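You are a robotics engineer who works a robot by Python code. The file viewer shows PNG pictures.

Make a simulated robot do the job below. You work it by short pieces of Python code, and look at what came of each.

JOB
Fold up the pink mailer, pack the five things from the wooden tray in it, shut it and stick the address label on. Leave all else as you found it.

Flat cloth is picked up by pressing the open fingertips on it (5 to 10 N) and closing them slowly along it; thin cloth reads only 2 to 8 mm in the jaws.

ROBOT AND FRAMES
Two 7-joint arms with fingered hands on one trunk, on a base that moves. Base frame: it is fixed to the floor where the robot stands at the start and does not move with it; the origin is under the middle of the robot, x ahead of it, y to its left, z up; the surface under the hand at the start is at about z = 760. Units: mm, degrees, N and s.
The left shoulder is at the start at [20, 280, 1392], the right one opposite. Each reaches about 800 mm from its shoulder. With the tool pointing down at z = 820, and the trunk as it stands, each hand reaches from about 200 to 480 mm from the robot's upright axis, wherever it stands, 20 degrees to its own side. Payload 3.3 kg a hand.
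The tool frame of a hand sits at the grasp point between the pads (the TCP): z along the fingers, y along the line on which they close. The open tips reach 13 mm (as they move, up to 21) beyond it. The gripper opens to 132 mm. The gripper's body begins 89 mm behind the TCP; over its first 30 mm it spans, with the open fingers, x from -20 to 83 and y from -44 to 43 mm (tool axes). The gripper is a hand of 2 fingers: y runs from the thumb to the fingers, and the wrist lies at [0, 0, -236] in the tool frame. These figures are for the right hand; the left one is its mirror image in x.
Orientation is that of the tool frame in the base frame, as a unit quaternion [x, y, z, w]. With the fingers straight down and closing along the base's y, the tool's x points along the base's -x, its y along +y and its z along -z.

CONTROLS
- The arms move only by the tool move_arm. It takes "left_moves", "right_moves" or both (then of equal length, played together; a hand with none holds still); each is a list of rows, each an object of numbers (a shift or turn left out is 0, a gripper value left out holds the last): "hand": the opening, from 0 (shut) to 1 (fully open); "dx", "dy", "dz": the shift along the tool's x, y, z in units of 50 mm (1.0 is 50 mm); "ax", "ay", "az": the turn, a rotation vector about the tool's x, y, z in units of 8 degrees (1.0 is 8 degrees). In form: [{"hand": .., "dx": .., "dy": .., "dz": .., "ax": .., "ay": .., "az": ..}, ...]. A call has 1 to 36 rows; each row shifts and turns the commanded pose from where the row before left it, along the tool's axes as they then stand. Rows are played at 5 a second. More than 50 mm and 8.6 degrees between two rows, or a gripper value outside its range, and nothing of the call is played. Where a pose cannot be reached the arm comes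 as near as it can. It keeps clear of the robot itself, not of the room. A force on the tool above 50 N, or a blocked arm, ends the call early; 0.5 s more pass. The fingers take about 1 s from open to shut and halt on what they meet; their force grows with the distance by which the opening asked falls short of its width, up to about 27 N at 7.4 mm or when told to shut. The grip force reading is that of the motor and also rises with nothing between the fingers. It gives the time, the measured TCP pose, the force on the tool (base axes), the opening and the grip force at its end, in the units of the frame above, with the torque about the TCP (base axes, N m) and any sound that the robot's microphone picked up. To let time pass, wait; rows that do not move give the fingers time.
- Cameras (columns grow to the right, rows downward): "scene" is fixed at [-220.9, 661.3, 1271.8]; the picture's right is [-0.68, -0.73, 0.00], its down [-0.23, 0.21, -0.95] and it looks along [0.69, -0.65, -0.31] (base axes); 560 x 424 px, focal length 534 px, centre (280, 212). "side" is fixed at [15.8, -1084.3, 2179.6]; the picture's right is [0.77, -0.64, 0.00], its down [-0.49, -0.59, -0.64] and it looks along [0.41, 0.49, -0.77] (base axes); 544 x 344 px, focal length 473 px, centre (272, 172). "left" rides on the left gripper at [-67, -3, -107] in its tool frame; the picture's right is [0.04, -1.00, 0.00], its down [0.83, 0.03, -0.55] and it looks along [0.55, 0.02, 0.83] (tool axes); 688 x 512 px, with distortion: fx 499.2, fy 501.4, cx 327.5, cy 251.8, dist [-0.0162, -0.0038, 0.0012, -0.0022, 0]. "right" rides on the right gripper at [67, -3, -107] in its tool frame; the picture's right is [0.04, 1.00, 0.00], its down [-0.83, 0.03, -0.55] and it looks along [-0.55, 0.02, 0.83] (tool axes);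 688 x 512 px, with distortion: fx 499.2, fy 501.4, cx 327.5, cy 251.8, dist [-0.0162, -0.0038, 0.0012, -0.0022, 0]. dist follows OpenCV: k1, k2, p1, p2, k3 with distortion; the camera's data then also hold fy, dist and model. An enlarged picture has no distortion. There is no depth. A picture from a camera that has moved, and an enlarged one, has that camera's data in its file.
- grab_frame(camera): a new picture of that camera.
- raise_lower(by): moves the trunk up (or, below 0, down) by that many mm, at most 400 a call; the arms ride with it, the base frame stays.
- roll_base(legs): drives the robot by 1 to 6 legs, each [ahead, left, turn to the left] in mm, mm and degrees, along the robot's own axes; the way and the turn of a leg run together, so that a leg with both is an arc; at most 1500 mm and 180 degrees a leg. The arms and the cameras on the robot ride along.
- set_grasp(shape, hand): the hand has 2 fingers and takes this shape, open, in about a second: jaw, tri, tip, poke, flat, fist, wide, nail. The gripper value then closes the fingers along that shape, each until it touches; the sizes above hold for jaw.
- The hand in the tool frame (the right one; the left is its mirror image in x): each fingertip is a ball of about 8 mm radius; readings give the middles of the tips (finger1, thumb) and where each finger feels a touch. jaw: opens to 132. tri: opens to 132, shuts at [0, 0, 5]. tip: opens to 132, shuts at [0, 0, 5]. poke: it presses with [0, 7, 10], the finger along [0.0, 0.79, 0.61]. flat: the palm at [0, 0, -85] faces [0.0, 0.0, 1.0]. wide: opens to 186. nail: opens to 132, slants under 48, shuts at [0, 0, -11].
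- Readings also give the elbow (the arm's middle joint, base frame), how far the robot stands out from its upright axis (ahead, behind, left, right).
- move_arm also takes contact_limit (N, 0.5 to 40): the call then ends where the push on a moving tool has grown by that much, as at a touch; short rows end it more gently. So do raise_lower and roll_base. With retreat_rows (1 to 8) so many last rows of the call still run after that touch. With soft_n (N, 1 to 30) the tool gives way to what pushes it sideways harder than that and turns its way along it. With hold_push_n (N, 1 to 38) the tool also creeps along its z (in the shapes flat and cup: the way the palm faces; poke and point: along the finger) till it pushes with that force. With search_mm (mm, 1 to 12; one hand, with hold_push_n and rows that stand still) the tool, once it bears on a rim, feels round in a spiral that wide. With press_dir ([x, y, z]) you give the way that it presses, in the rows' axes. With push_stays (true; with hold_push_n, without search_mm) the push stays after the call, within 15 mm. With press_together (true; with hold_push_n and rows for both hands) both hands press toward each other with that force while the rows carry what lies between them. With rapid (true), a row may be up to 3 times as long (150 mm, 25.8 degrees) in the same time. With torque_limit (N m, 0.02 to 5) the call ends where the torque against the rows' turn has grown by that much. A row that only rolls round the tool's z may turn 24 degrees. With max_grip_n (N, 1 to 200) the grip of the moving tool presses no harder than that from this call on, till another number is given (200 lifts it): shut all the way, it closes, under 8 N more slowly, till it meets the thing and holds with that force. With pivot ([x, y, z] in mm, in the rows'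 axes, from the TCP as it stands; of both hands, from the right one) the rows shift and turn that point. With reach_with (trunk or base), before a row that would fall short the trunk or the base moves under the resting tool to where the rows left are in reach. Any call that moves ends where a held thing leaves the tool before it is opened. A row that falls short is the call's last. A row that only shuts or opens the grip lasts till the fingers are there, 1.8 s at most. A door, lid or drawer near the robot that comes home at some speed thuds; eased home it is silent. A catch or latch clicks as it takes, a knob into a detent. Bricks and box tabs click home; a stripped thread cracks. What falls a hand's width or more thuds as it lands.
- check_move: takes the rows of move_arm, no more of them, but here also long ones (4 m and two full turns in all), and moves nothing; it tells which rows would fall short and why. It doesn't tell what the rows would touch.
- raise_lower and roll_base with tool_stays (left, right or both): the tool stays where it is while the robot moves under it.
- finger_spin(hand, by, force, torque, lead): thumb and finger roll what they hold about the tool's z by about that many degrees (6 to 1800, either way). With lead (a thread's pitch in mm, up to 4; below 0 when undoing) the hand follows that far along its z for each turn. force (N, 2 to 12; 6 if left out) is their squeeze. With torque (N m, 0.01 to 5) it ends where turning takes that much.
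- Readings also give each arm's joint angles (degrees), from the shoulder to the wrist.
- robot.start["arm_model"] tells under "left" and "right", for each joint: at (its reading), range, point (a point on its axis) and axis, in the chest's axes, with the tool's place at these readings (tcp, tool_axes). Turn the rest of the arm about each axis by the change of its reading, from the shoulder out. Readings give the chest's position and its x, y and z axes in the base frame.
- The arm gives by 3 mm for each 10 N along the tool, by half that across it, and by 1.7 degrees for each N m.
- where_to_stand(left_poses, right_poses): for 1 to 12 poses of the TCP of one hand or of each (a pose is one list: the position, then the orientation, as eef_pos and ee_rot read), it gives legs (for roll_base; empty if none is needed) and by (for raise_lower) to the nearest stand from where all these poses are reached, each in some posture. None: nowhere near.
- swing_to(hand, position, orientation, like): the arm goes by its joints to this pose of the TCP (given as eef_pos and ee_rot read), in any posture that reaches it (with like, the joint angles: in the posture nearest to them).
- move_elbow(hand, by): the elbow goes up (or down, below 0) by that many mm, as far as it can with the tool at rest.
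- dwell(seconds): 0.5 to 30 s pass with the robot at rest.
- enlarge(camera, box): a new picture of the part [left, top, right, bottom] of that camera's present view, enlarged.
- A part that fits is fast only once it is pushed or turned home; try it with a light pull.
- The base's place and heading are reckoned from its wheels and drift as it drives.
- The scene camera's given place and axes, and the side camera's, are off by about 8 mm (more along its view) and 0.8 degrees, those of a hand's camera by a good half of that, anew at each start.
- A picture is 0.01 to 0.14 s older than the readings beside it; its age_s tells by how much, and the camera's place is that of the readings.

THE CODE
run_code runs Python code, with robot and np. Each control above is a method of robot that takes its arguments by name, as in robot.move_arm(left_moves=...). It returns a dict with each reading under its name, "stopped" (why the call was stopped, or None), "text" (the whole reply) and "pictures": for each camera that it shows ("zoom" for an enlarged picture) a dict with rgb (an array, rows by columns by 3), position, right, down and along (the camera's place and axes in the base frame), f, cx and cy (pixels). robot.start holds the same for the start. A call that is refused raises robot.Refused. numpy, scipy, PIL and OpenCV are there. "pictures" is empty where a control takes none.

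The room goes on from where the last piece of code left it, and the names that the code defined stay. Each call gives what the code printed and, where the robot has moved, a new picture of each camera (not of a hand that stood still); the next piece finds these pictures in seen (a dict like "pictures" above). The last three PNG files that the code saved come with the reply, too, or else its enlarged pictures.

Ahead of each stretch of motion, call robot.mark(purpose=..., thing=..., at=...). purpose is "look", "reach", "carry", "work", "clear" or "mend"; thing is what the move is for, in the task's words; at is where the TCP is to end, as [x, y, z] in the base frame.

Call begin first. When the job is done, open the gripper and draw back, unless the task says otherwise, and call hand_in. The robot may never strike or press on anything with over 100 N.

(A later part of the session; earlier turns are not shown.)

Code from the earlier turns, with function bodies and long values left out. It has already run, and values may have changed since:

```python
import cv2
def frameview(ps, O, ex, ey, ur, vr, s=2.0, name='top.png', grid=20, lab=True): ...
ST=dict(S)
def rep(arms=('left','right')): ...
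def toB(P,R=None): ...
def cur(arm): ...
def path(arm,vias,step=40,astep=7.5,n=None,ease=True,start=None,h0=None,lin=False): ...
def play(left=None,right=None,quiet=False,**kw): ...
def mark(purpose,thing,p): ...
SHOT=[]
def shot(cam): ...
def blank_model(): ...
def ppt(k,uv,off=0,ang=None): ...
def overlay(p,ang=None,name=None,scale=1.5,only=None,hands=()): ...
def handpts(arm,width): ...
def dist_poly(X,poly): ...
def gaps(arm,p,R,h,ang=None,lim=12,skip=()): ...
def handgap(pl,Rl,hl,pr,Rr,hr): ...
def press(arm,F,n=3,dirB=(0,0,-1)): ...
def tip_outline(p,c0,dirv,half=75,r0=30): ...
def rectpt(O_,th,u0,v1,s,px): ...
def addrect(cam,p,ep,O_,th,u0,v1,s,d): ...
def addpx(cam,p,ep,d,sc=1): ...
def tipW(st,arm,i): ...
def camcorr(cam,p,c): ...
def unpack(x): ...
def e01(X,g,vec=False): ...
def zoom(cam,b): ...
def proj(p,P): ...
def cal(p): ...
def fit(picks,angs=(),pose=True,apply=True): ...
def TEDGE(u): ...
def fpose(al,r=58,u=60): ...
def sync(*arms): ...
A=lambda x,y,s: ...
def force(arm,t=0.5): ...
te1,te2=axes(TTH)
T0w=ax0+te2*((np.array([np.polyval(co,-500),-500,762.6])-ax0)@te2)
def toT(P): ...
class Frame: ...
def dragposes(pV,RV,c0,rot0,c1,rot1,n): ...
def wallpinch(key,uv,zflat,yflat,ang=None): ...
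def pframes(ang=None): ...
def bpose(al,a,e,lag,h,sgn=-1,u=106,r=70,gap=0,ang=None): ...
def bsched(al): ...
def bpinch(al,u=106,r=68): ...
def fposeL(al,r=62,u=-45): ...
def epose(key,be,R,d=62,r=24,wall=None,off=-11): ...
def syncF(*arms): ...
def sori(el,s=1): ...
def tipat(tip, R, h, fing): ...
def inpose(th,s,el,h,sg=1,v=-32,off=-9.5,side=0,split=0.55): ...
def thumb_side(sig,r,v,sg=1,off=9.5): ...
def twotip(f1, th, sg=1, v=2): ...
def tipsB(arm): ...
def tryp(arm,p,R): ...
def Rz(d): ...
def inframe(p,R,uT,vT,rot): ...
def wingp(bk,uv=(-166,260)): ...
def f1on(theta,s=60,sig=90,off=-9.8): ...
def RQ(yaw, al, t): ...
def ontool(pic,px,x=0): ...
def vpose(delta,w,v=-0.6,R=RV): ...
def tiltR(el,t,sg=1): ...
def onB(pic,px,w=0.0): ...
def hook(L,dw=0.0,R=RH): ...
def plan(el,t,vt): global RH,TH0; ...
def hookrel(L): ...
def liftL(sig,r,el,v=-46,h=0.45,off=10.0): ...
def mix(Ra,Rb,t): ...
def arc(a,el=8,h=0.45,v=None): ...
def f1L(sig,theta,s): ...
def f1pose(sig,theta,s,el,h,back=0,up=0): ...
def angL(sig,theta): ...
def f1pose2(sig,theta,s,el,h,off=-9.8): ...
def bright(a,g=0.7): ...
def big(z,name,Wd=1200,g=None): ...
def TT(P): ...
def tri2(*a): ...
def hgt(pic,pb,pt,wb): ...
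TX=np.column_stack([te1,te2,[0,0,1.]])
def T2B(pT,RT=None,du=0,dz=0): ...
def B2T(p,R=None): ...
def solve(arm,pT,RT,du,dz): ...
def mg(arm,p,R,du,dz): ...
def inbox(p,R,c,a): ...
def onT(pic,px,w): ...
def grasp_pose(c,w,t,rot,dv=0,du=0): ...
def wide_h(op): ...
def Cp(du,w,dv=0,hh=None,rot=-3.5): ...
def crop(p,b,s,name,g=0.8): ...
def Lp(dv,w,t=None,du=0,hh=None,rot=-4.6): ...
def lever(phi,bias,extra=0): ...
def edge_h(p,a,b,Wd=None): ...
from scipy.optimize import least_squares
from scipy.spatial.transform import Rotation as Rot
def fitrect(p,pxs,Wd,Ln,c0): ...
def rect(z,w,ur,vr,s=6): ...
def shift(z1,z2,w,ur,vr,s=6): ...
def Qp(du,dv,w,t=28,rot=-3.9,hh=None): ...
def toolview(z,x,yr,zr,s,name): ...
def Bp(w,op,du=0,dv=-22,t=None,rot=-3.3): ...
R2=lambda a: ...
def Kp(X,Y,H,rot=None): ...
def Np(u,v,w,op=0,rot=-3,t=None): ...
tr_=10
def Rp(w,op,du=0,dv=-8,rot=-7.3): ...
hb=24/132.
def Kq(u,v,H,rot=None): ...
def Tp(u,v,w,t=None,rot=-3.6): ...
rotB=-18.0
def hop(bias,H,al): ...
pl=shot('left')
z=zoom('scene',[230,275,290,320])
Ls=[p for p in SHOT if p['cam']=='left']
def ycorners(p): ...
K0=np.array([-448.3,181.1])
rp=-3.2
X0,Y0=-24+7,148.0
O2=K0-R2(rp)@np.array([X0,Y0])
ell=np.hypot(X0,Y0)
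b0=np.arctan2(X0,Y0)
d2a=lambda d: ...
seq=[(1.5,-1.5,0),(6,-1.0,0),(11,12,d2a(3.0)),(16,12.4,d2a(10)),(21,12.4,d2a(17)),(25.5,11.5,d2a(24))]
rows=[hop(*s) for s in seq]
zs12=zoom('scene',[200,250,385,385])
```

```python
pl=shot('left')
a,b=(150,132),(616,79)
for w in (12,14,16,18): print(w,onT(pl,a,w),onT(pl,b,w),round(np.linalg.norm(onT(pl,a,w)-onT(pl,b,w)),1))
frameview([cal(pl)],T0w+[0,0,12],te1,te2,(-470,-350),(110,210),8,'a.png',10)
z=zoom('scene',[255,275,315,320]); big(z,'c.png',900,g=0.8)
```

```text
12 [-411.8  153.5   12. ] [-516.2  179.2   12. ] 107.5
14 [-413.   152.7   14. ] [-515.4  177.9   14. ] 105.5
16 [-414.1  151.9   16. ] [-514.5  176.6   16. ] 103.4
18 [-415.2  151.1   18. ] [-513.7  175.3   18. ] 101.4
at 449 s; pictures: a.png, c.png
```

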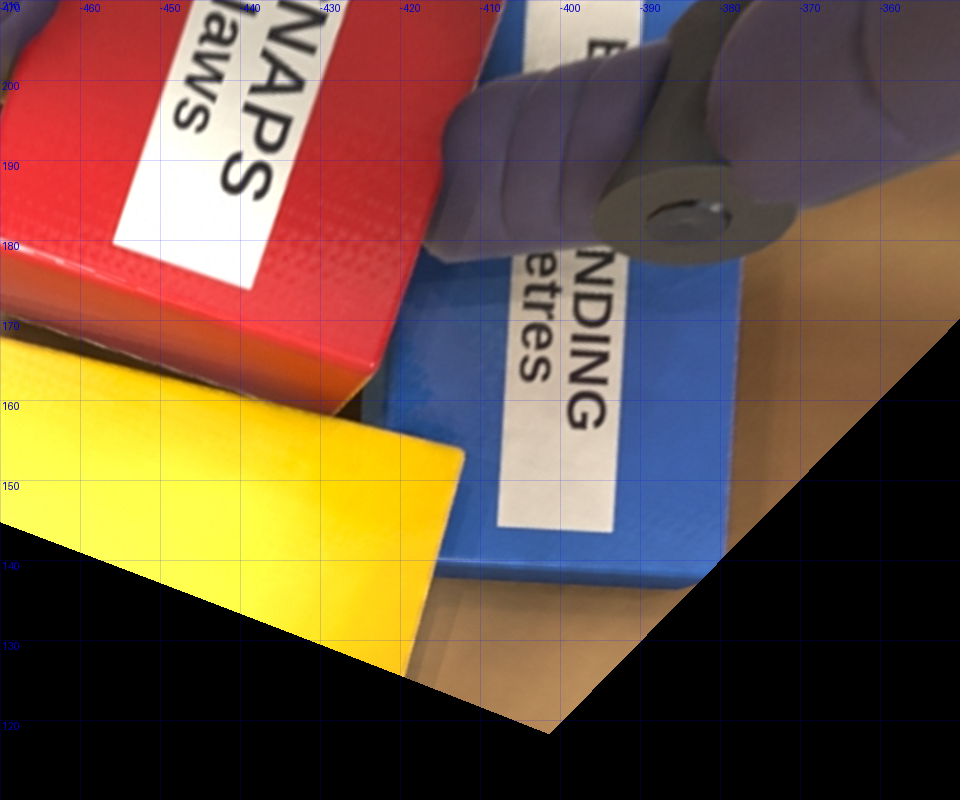

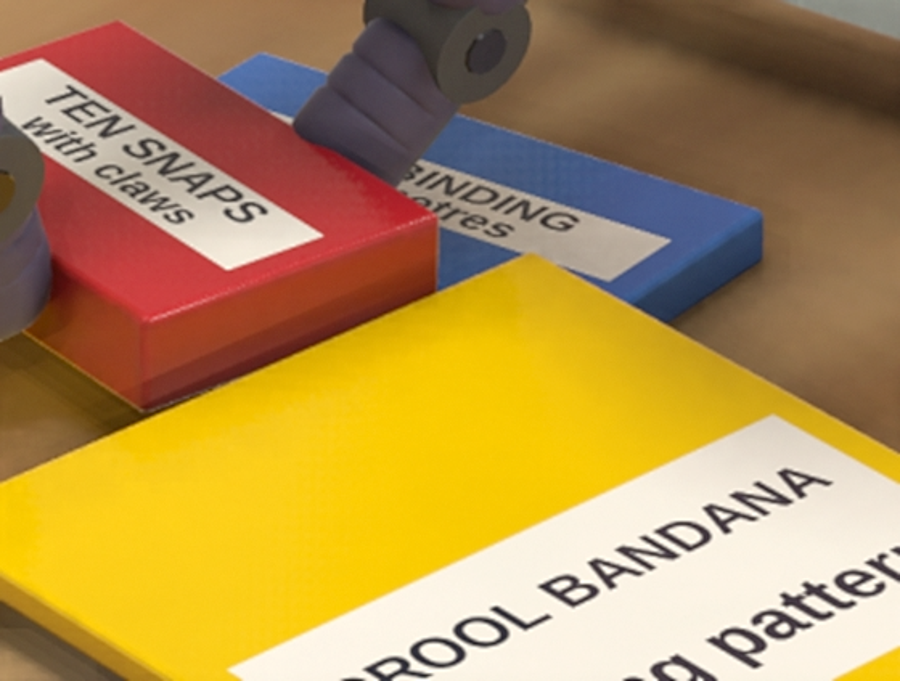

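```python
seq=[(25.3,10.0,d2a(24)),(26.5,8.4,d2a(25)),(28.5,8.4,d2a(30)),(30.3,8.4,d2a(36)),(32,8.4,d2a(42)),(33.3,8.4,d2a(47))]
def hop2(bias,H,al):
    rr=ell-0.3; b=b0+np.radians(al)
    k=O2+R2(rp)@np.array([rr*np.sin(b),rr*np.cos(b)-bias]); return Kq(k[0],k[1],H,rot=rotB-max(0,al-d2a(24))*0.9)
rows=[hop2(*s) for s in seq]
mark('work','sewing pattern',rows[-1][0])
r=play(left=rows); rep(['left']); print(ST.get('left_touch'))
pl=shot('left'); frameview([cal(pl)],T0w+[0,0,13.5],te1,te2,(-470,-350),(100,200),7,'a.png',10)
zs13=zoom('scene',[200,250,385,385]); big(zs13,'c.png',1100,g=0.9)
```

```text
left joints allow a turn about the tool's z of: [190.0, -170.0]
left t 450.5 box [-284.7   20.9   27.3] cmd-meas [ 0.  -0.7 -0.7] ang 0.2 F [-0.4  2.2  0.6] w 43.5 g 24.4 q [ 95  58 -99  91 -72  -1   7]
[[0.1, 24.2, 3.7], [0.1, -24.0, 3.7]]
at 451 s; pictures: scene, left, side, a.png, c.png
```

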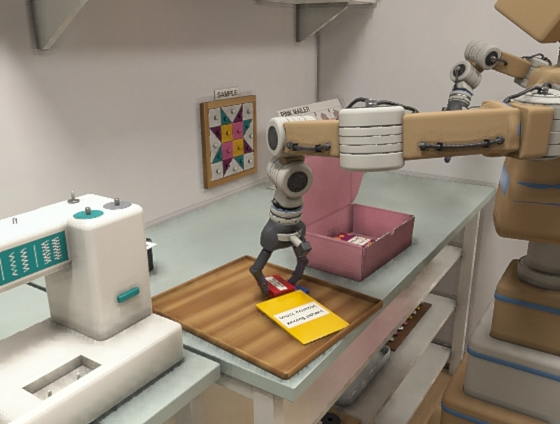

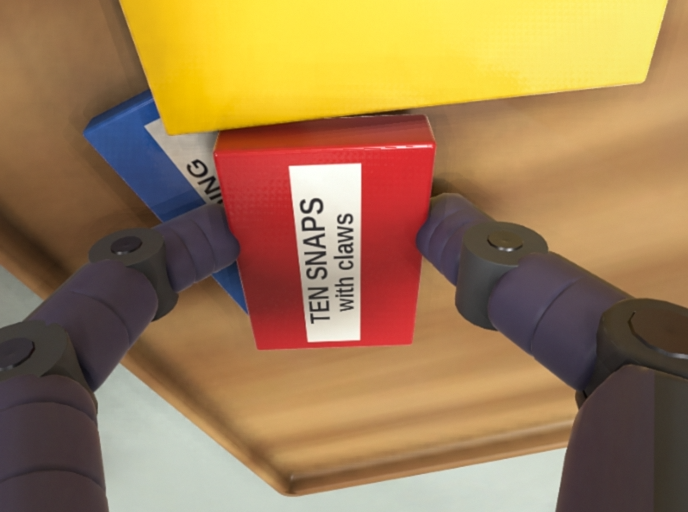

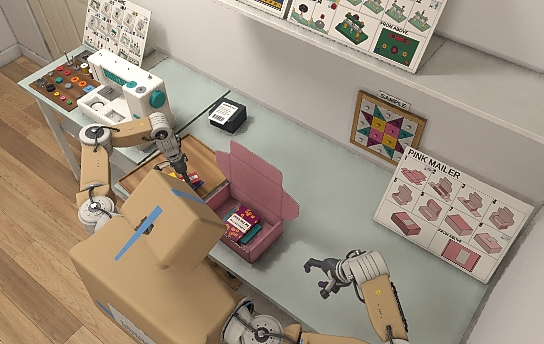

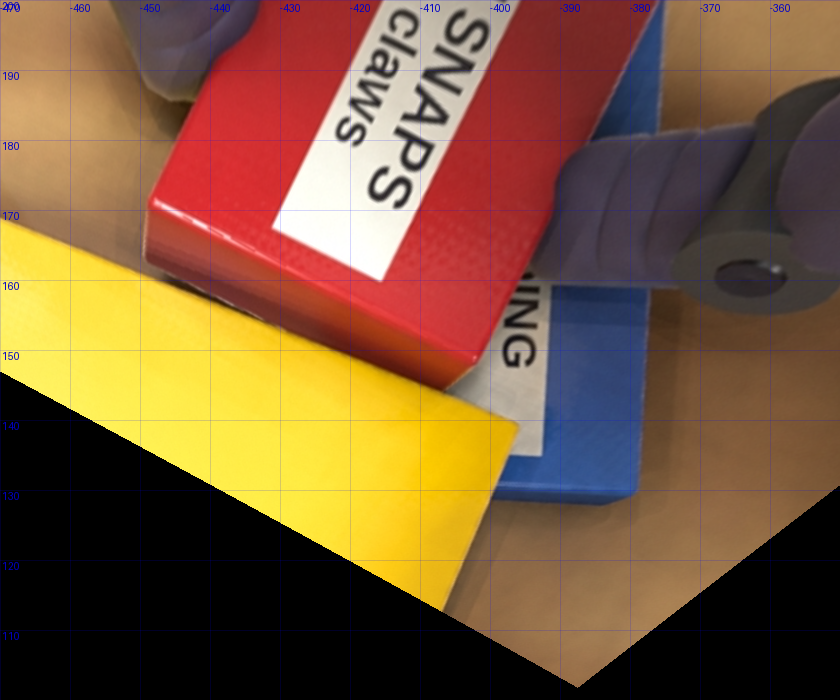

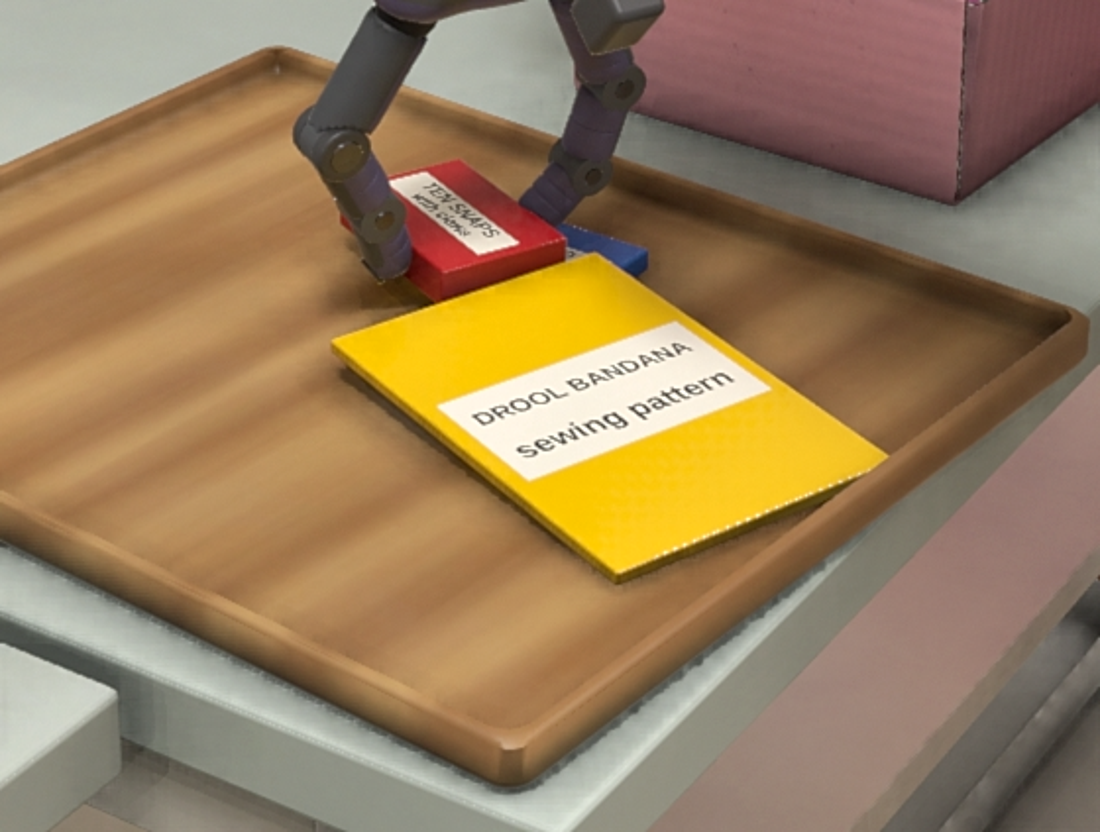

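```python
p,R=cur('left'); pT,RT=B2T(p,R); print(pT)
bk=np.array([0.375,0.927])
def Tp(u,v,w,t=None,rot=-3.6,op=None): return grasp_pose([u,v],w,tr_ if t is None else t,rot)+(hb if op is None else op/132.,)
rows=[Tp(*(pT[:2]+3*bk),27,rot=-26),Tp(*(pT[:2]+11*bk),29,rot=-26)]
rows+=path('left',[Tp(-440,212,30,rot=-22),Tp(-488,232,24,rot=-15),Tp(-494,233,19,rot=-14)],step=24,start=rows[-1][:2],h0=hb)
mark('carry','snaps',rows[-1][0])
r=play(left=rows+[Tp(-494,233,17.6,rot=-14)]); rep(['left'])
zs14=zoom('scene',[200,250,385,385]); big(zs14,'c.png',1100,g=0.9)
```

```text
[-413.1370627  176.4572062   26.6      ]
left joints allow a turn about the tool's z of: [180.0, -190.0]
left t 452.6 box [-369.5   73.1   17.6] cmd-meas [1.7 0.2 0. ] ang 0.4 F [-0.9  0.2  1.1] w 43.5 g 25.1 q [  93   49 -102   56  -70    8   -6]
at 453 s; pictures: scene, left, side, c.png
```

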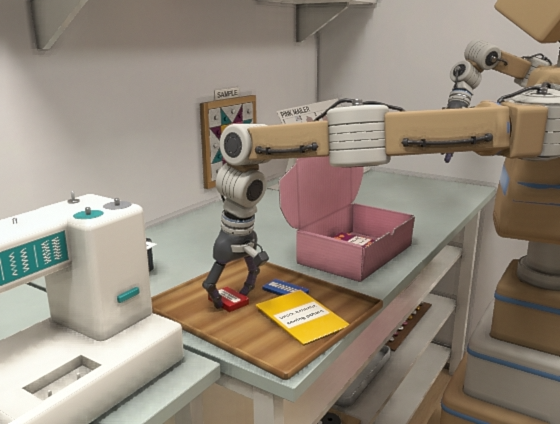

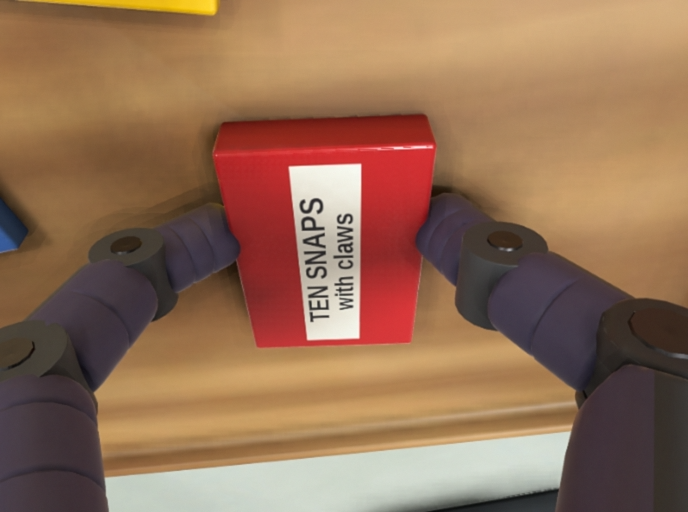

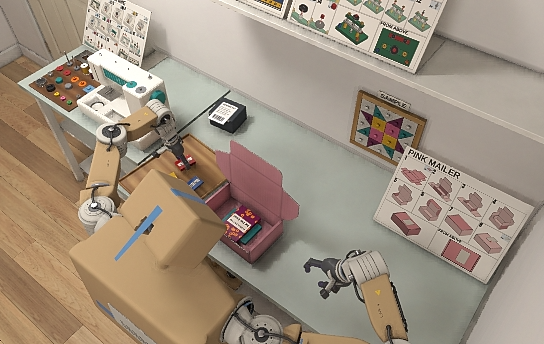

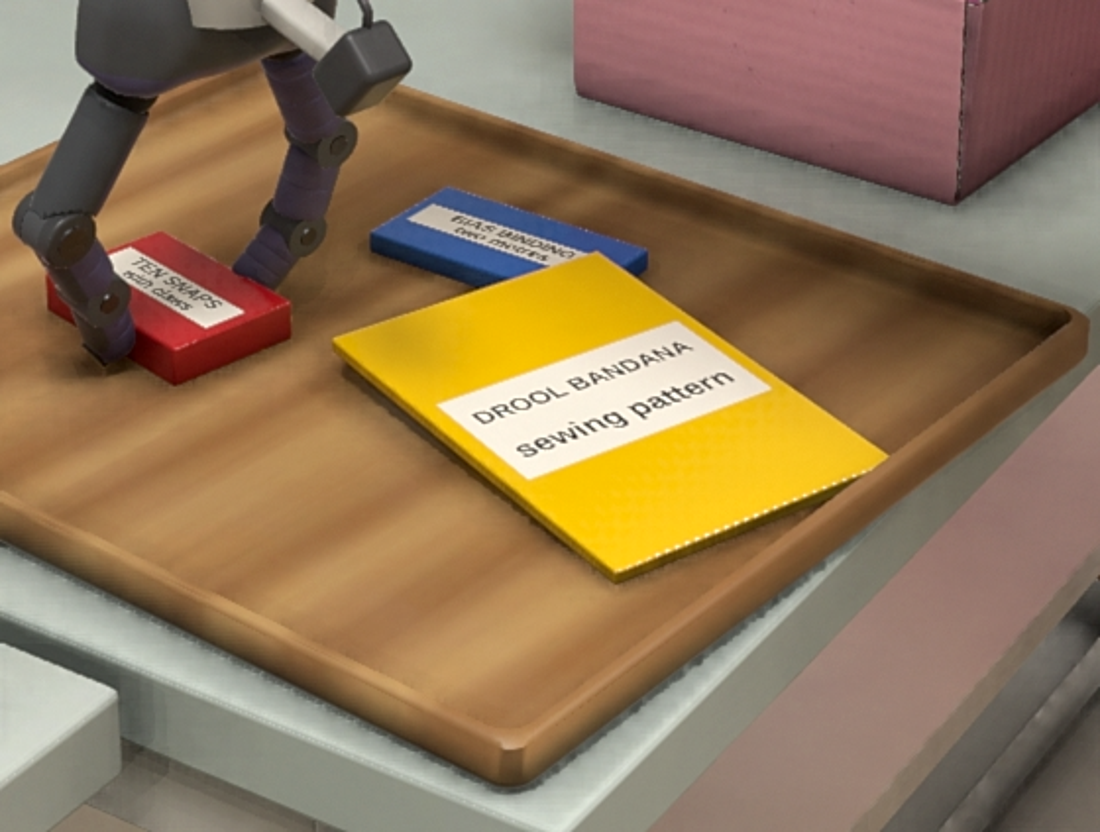

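```python
p,R=cur('left')
mark('clear','snaps',p+[0,0,20])
r=play(left=[(p,R,50/132),(p+[0,0,3],R,56/132),(p+[0,-2,19],R,62/132)]); rep(['left'])
cPt=np.array([-453.0,131.6]); rotT=-22.0; tp_=4
def Pp(w,op,du=0,dv=0): return grasp_pose(cPt,w,tp_,rotT,dv=dv,du=du)+(op/132.,)
rows=path('left',[Tp(-478,190,42,t=8,rot=-18,op=95),Pp(38,113,dv=6),Pp(30,113)],step=30)
mark('reach','sewing pattern',Pp(17,113)[0])
r=play(left=rows+[rows[-1]]); rep(['left']); print(ST['left_fingertips'],[B2T(t) for t in tipsB('left')])
pl=shot('left'); frameview([cal(pl)],T0w+[0,0,13.5],te1,te2,(-550,-360),(60,200),5.5,'a.png',10)
```

```text
left joints allow a turn about the tool's z of: [180.0, -180.0]
left t 454.0 box [-367.5   71.3   38. ] cmd-meas [-0.4  0.  -1.4] ang 0.6 F [ 0.3 -0.9 -0.1] w 61.7 g 0.1 q [  96   50 -102   58  -73    7   -5]
left joints allow a turn about the tool's z of: [190.0, -160.0]
left t 455.7 box [-323.1  -26.8   29.4] cmd-meas [0.5 0.5 0.6] ang 0.1 F [ 0.7 -0.1 -0.2] w 111.0 g 0.0 q [ 108   62 -116   95  -72    5   10]
[[-0.2, 63.5, 5.1], [-0.1, -64.8, 5.5]] [array([-394.47268889,  107.61785465,   24.2       ]), array([-513.4822185 ,  155.51307217,   24.        ])]
at 456 s; pictures: scene, left, side, a.png
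```

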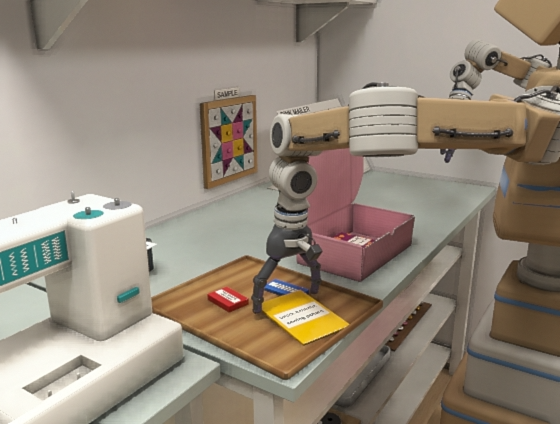

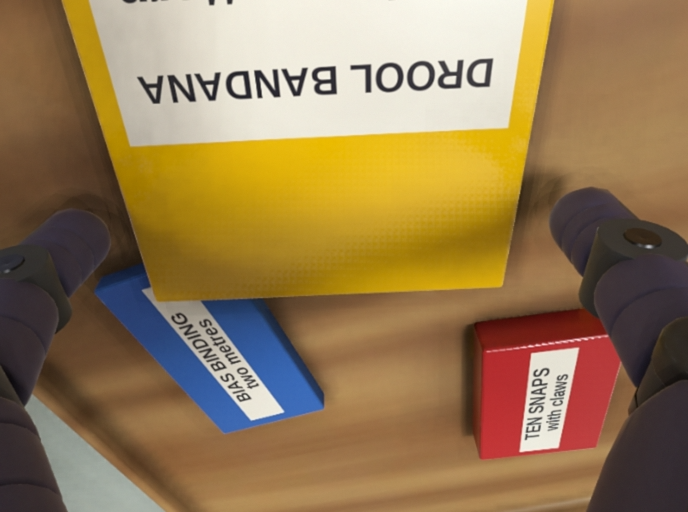

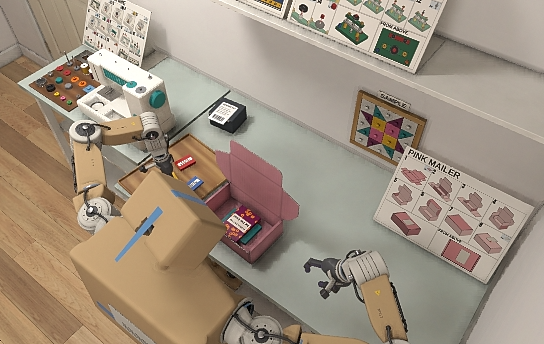

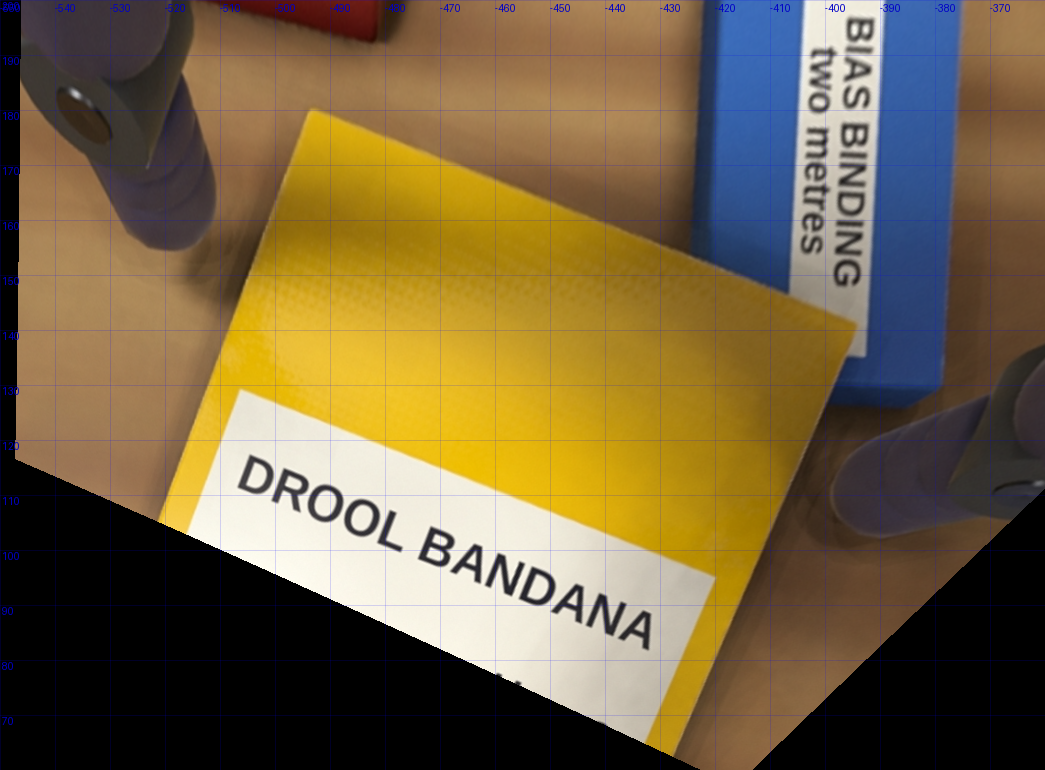

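```python
ST.pop('left_touch',None)
r=play(left=[Pp(23,113),Pp(20,113)]); 
r=play(left=[Pp(17.5,113),Pp(15,113)],contact_limit=2.0); rep(['left']); print(ST.get('left_touch'),ST['left_fingertips'],[B2T(t) for t in tipsB('left')])
pw=cur('left')[0][2]-0.5
r=play(left=[Pp(pw,107),Pp(pw,102)]+[Pp(pw,85)]*3,max_grip_n=10); rep(['left']); print(ST.get('left_touch'),ST['left_fingertips'],[B2T(t) for t in tipsB('left')])
plP0=shot('left')
z=zoom('scene',[245,280,335,335]); big(z,'c.png',1100,g=0.8)
```

```text
left joints allow a turn about the tool's z of: [190.0, -160.0]
STOPPED: stopped in row 2 (left hand): the force on the tool changed by as much as was asked; the commanded pose now lies on the row's line, as far along as the tool got
left joints allow a turn about the tool's z of: [190.0, -160.0]|stopped in row 2 (left hand): the force on the tool changed by as much as was asked; the commanded pose now lies on the row's line, as far along as the tool got
left t 457.5 box [-323.4  -26.8   16.8] cmd-meas [0. 0. 0.] ang 0.0 F [ 0.6 -1.  -0.2] w 111.1 g 0.1 q [ 106   61 -116   95  -70    4   10]
None [[-0.2, 63.5, 5.1], [-0.1, -64.8, 5.5]] [array([-394.77659133,  107.53042865,   11.6       ]), array([-513.7819585 ,  155.52555951,   11.4       ])]
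left joints allow a turn about the tool's z of: [190.0, -160.0]
left t 458.8 box [-322.   -26.4   16.8] cmd-meas [-0.6  0.1 -0.5] ang 0.5 F [ 1.2 -0.5  4.4] w 102.9 g 9.8 q [ 106   61 -116   94  -70    4    9]
[[-2.3, 56.1, 9.3], [-0.2, -52.1, 3.9]] [[0.0, 57.3, 6.5], [-0.4, -58.2, 6.2]] [array([-399.18111748,  109.91583206,   10.6       ]), array([-506.15106858,  153.70635114,   10.3       ])]
at 459 s; pictures: scene, left, side, c.png
```

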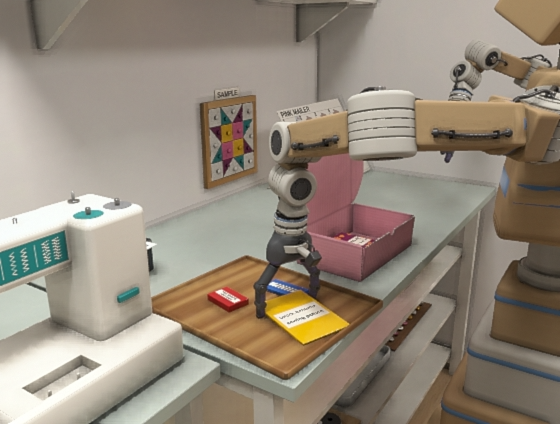

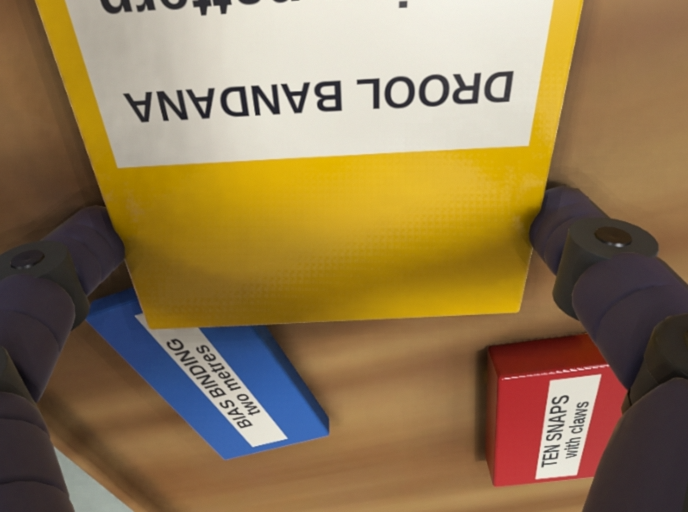

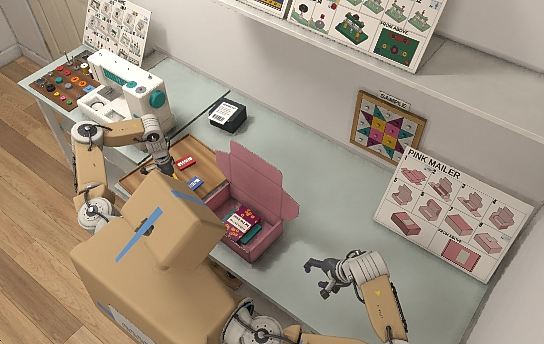

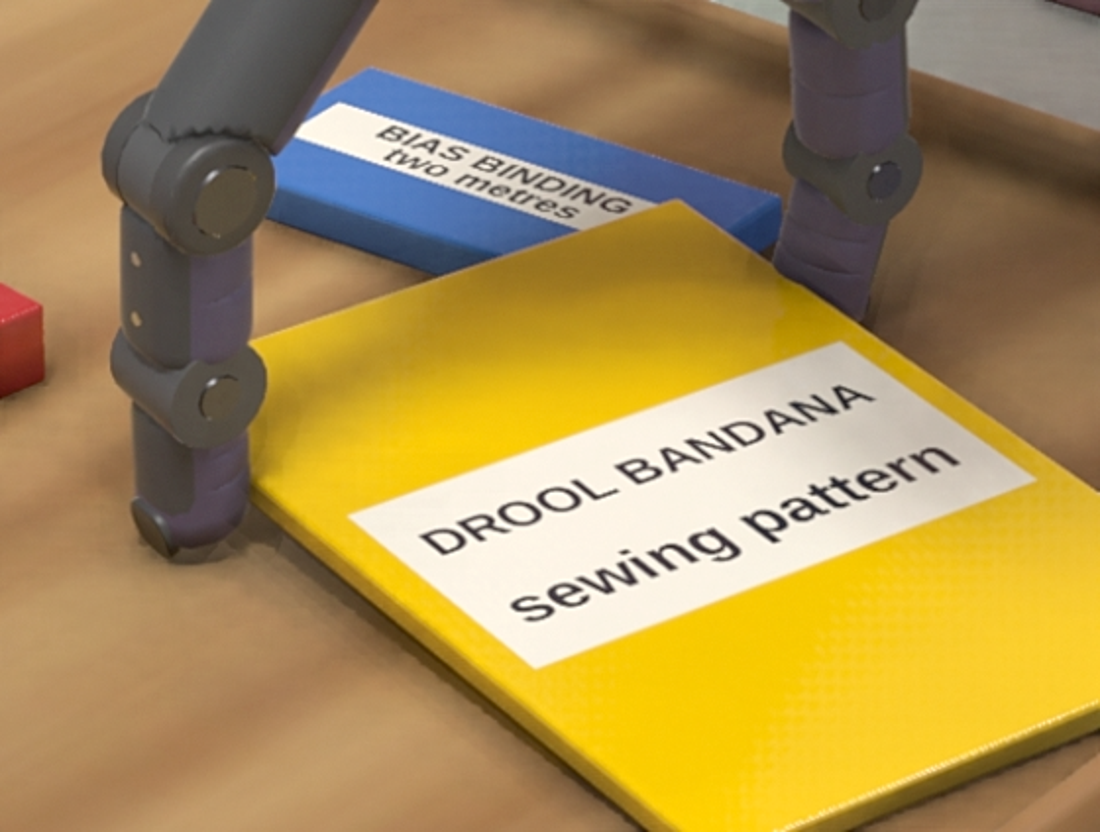

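```python
p,R=cur('left'); hP=85/132
mark('carry','sewing pattern',np.array([0,48,40.]))
r=play(left=[(p+[0.5,1.2,4],R,hP),(p+[1,2.5,13],R,hP),(p+[1,3,22],R,hP)],max_grip_n=12); rep(['left']); print(ST.get('left_touch'),ST['left_fingertips'])
plP1=shot('left')
z=zoom('scene',[245,270,360,355]); big(z,'c.png',1100,g=0.8)
```

```text
left joints allow a turn about the tool's z of: [190.0, -160.0]
left t 459.8 box [-320.3  -22.7   37.3] cmd-meas [-1.4 -0.6  1. ] ang 0.6 F [-0.7 -1.2 -0.2] w 100.1 g 11.9 q [ 108   61 -115   95  -74    6   10]
[[-0.3, 52.3, 6.2], [-0.3, -52.5, 2.9]] [[0.1, 56.9, 5.8], [-0.3, -57.7, 5.3]]
at 460 s; pictures: scene, left, side, c.png
```

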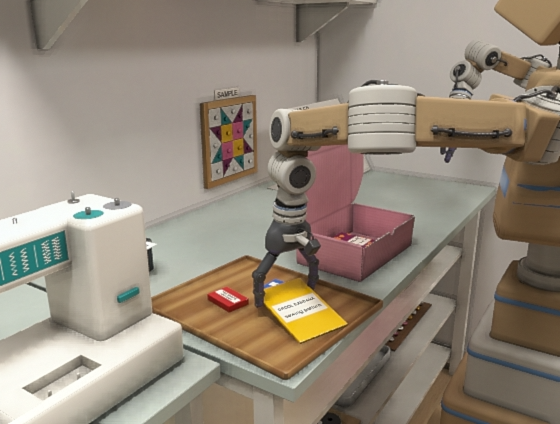

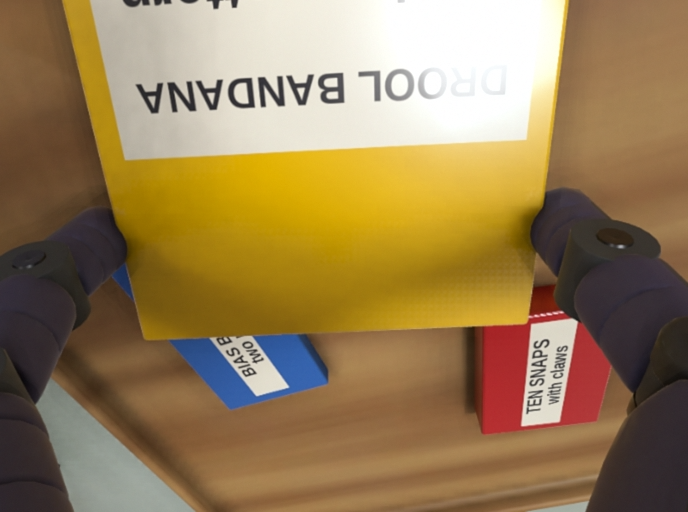

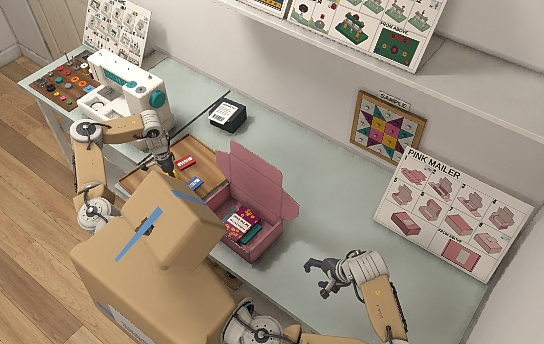

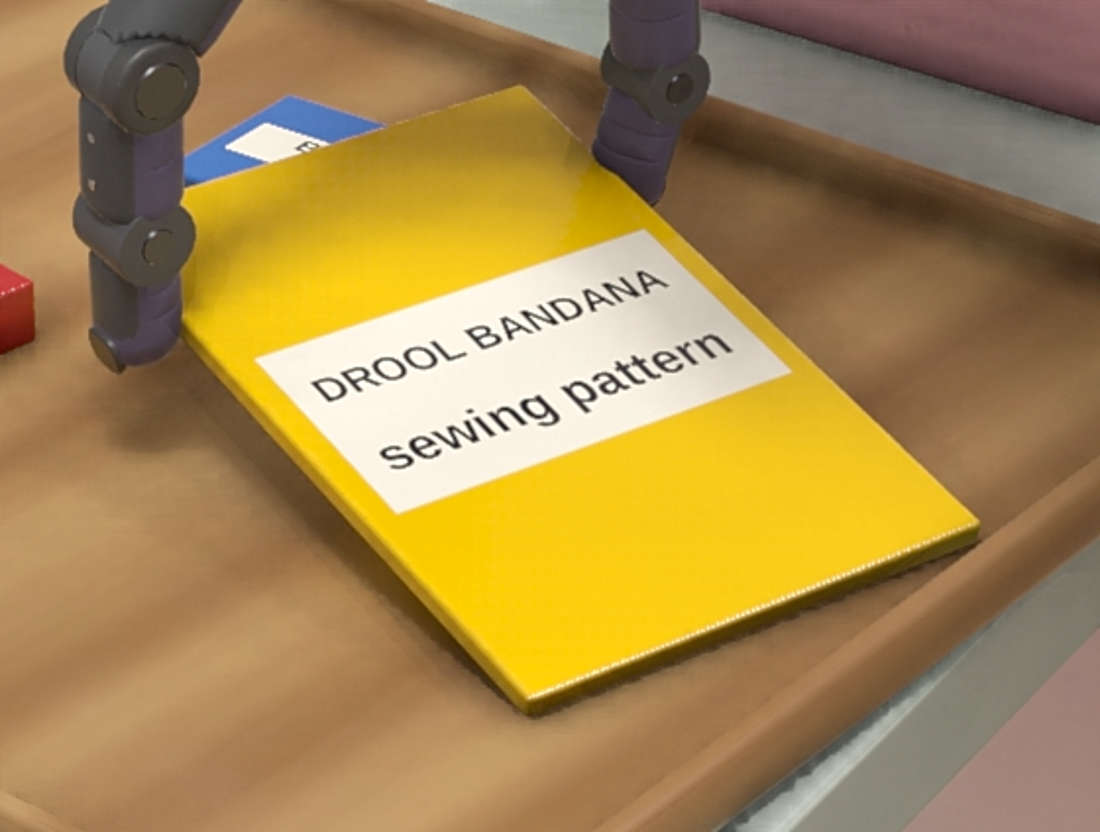

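```python
cPt=np.array([-501.3,210.7]); rotT=-14.0
def Pq(w,op,du=0,dv=0,rot=None): return grasp_pose(cPt,w,tp_,rotT if rot is None else rot,dv=dv,du=du)+(op/132.,)
rows=path('left',[Pq(38,85,du=30,dv=-32,rot=-19),Pq(33,85,du=3,dv=-3),Pq(25,85)],step=20)
mark('mend','sewing pattern',Pq(22,85)[0])
r=play(left=rows+[Pq(22.5,85),Pq(22,85)]); rep(['left']); print(ST.get('left_touch'))
z=zoom('scene',[195,270,310,355]); big(z,'c.png',1100,g=0.8)
```

```text
left joints allow a turn about the tool's z of: [180.0, -180.0]
left t 461.6 box [-373.9   51.4   24.2] cmd-meas [-0.3 -0.6 -2.2] ang 0.3 F [0.2 0.4 2.2] w 99.5 g 12.4 q [ 101   45 -118   56  -70   18   -2]
[[0.6, 52.5, 4.9], [-0.2, -52.9, 3.7]]
at 462 s; pictures: scene, left, side, c.png
```

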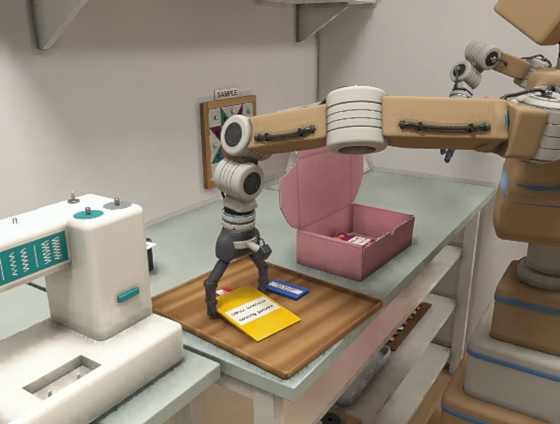

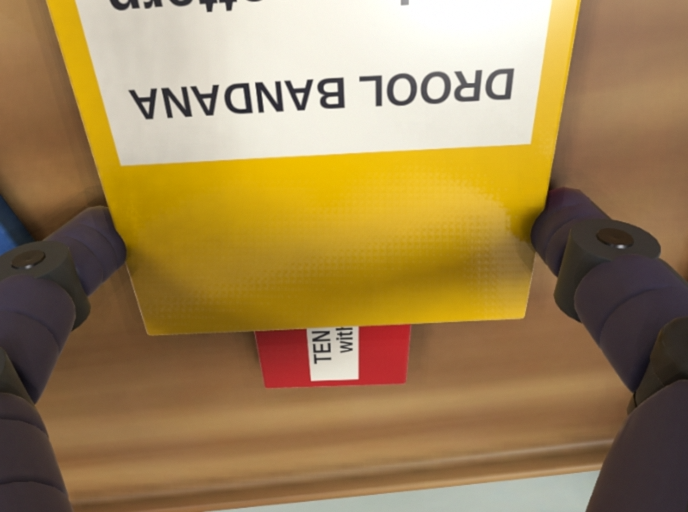

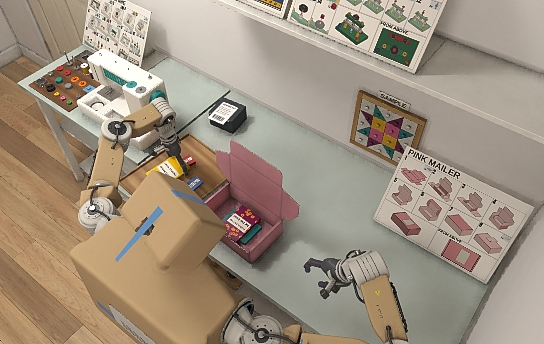

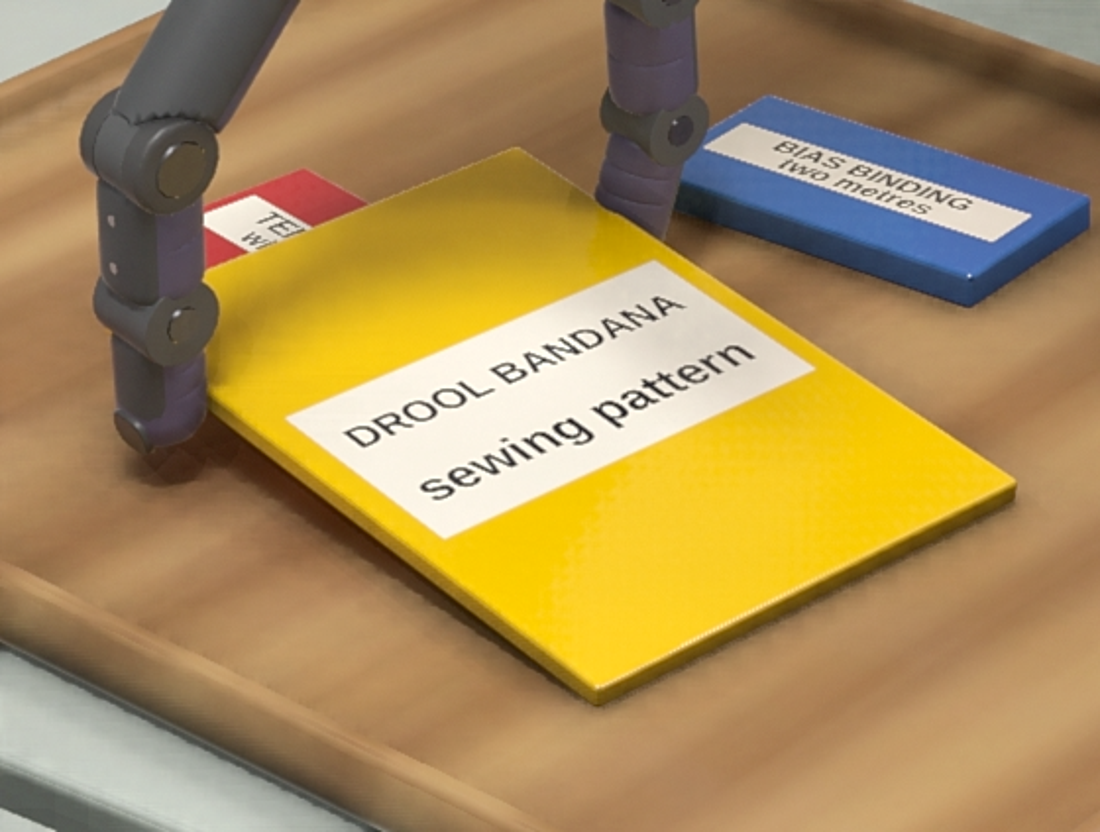

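```python
def Pm(w,op,dv,t,du=0): return grasp_pose(cPt,w,t,rotT,dv=dv,du=du)+(op/132.,)
mark('reach','sewing pattern',Pm(19.5,104,-46,17)[0])
r=play(left=[Pm(23.5,106,0,4),Pm(23.5,113,0,4),Pm(23.3,113,-12,7.5),Pm(22.5,113,-28,12),Pm(21,113,-41,16),Pm(19.8,113,-45.5,17),Pm(19.5,113,-45.5,17)]); rep(['left']); print([B2T(t) for t in tipsB('left')])
pl=shot('left'); frameview([cal(pl)],T0w+[0,0,15],te1,te2,(-610,-420),(90,260),5,'a.png',10)
z=zoom('scene',[215,290,275,335]); big(z,'c.png',1000,g=0.8)
```

```text
left joints allow a turn about the tool's z of: [180.0, -170.0]
left t 463.7 box [-382.8    6.2   19.7] cmd-meas [-0.6 -0.  -0.2] ang 0.5 F [0.  0.7 0.6] w 113.7 g 0.0 q [ 102   71 -112   88  -59    2    3]
[array([-449.65008628,  152.55352886,   13.8       ]), array([-574.75006442,  183.98799194,   15.1       ])]
at 464 s; pictures: scene, left, side, a.png, c.png
```

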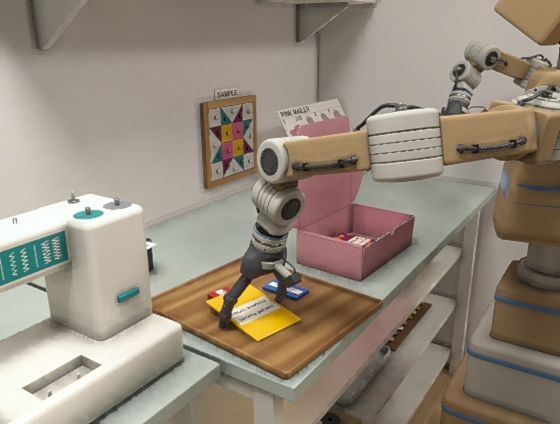

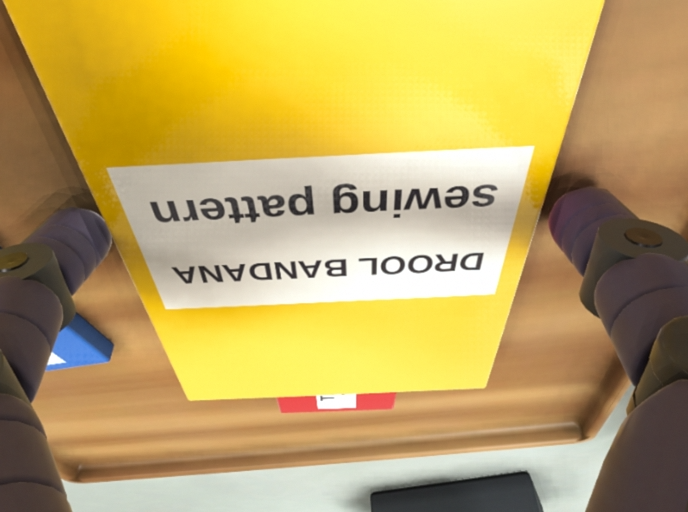

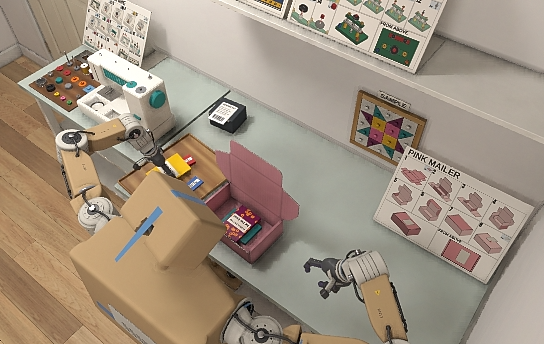

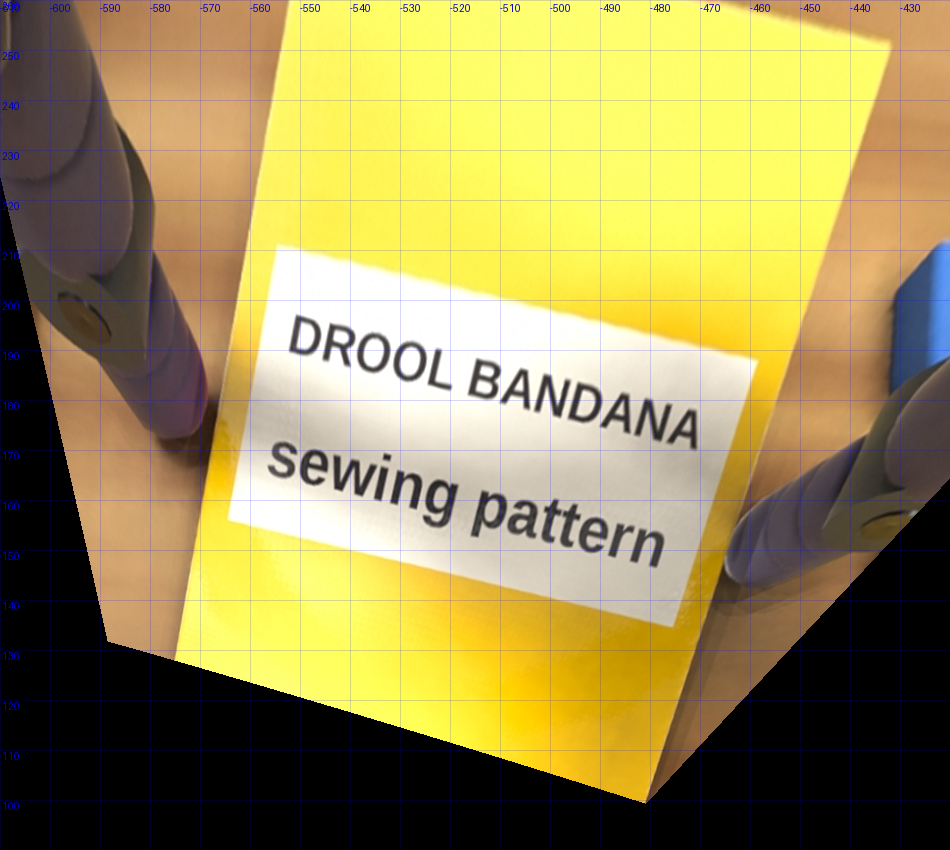

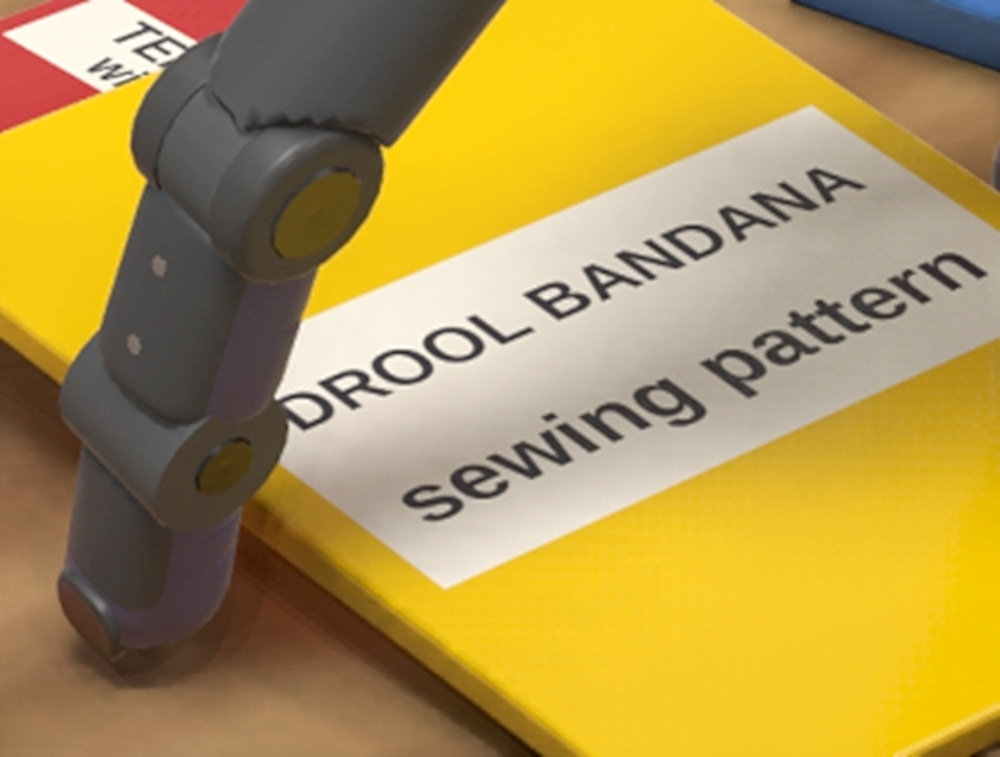

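```python
q=cal(pl)
def f(x):
    loc=np.array([[x[6]/2,-x[7]/2,0],[-x[6]/2,-x[7]/2,0],[x[6]/2,x[7]/2,0],[-x[6]/2,x[7]/2,0],[52,73.5,0],[-52,73.5,0]])
    P=(Rot.from_rotvec(x[3:6]).apply(loc)+x[:3])@TX.T+T0w
    return (proj(q,P)-np.array([(107,168),(534,147),(165,309),(494,294),(189,400.5),(486,388)])).ravel()
s=least_squares(f,[-514,168,16,0.12,0,-0.24,94,48]); print(np.round(s.x[:3],1),np.round(Rot.from_rotvec(s.x[3:6]).as_euler('xyz',degrees=True),1),s.x[6:],np.round(s.fun,1))
p,R=pl['tcp'][:2]; c=s.x[:3]@TX.T+T0w; print('centre of top in tool frame',np.round(R.T@(c-p),1), ST['left_fingertips'])
```

```text
[-514.2  169.    17.2] [  7.1  -0.  -13.7] [92.3321043  47.28496364] [-0.5  0.4 -0.  -0.3  1.1 -0.4  0.5 -0.1 -0.4  0.  -0.7  0.4]
centre of top in tool frame [ 0.9 -3.   3. ] [[-0.1, 63.7, 5.6], [0.0, -65.4, 5.3]]
at 464 s; pictures: none, as the robot has not moved
```

```python
r=play(left=[Pm(19.7,107,-45.3,17),Pm(19.8,102,-45.3,17)]+[Pm(19.8,85,-45.3,17)]*3,max_grip_n=12); rep(['left']); print(ST.get('left_touch'),ST['left_fingertips'])
mark('carry','sewing pattern',np.array([0,3,36.]))
r=play(left=[Pm(24,85,-45.3,17),Pm(34,85,-46,15),Pm(48,85,-48,12,du=3)]); rep(['left']); print(ST.get('left_touch'),ST['left_fingertips'])
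plP2=shot('left')
z=zoom('scene',[195,260,320,350]); big(z,'c.png',1000,g=0.8)
```

```text
left joints allow a turn about the tool's z of: [180.0, -170.0]
left t 465.3 box [-382.7    6.2   19.8] cmd-meas [-0.7  0.2  0. ] ang 0.3 F [-0.2  0.5 -0.4] w 101.3 g 11.8 q [ 102   71 -112   88  -59    2    3]
[[-0.2, 52.1, 6.1], [-0.1, -52.4, 2.7]] [[1.0, 57.6, 5.5], [-0.2, -57.3, 4.9]]
left joints allow a turn about the tool's z of: [180.0, -170.0]
left t 466.4 box [-379.6    3.3   49.1] cmd-meas [-1.4 -0.2 -1.1] ang 0.4 F [-0.  -0.7  0. ] w 101.3 g 12.0 q [ 106   68 -110   86  -70    5    3]
[[0.2, 51.9, 6.0], [-0.2, -52.9, 3.4]] [[1.0, 57.6, 5.5], [-0.2, -57.3, 4.9]]
at 466 s; pictures: scene, left, side, c.png
```

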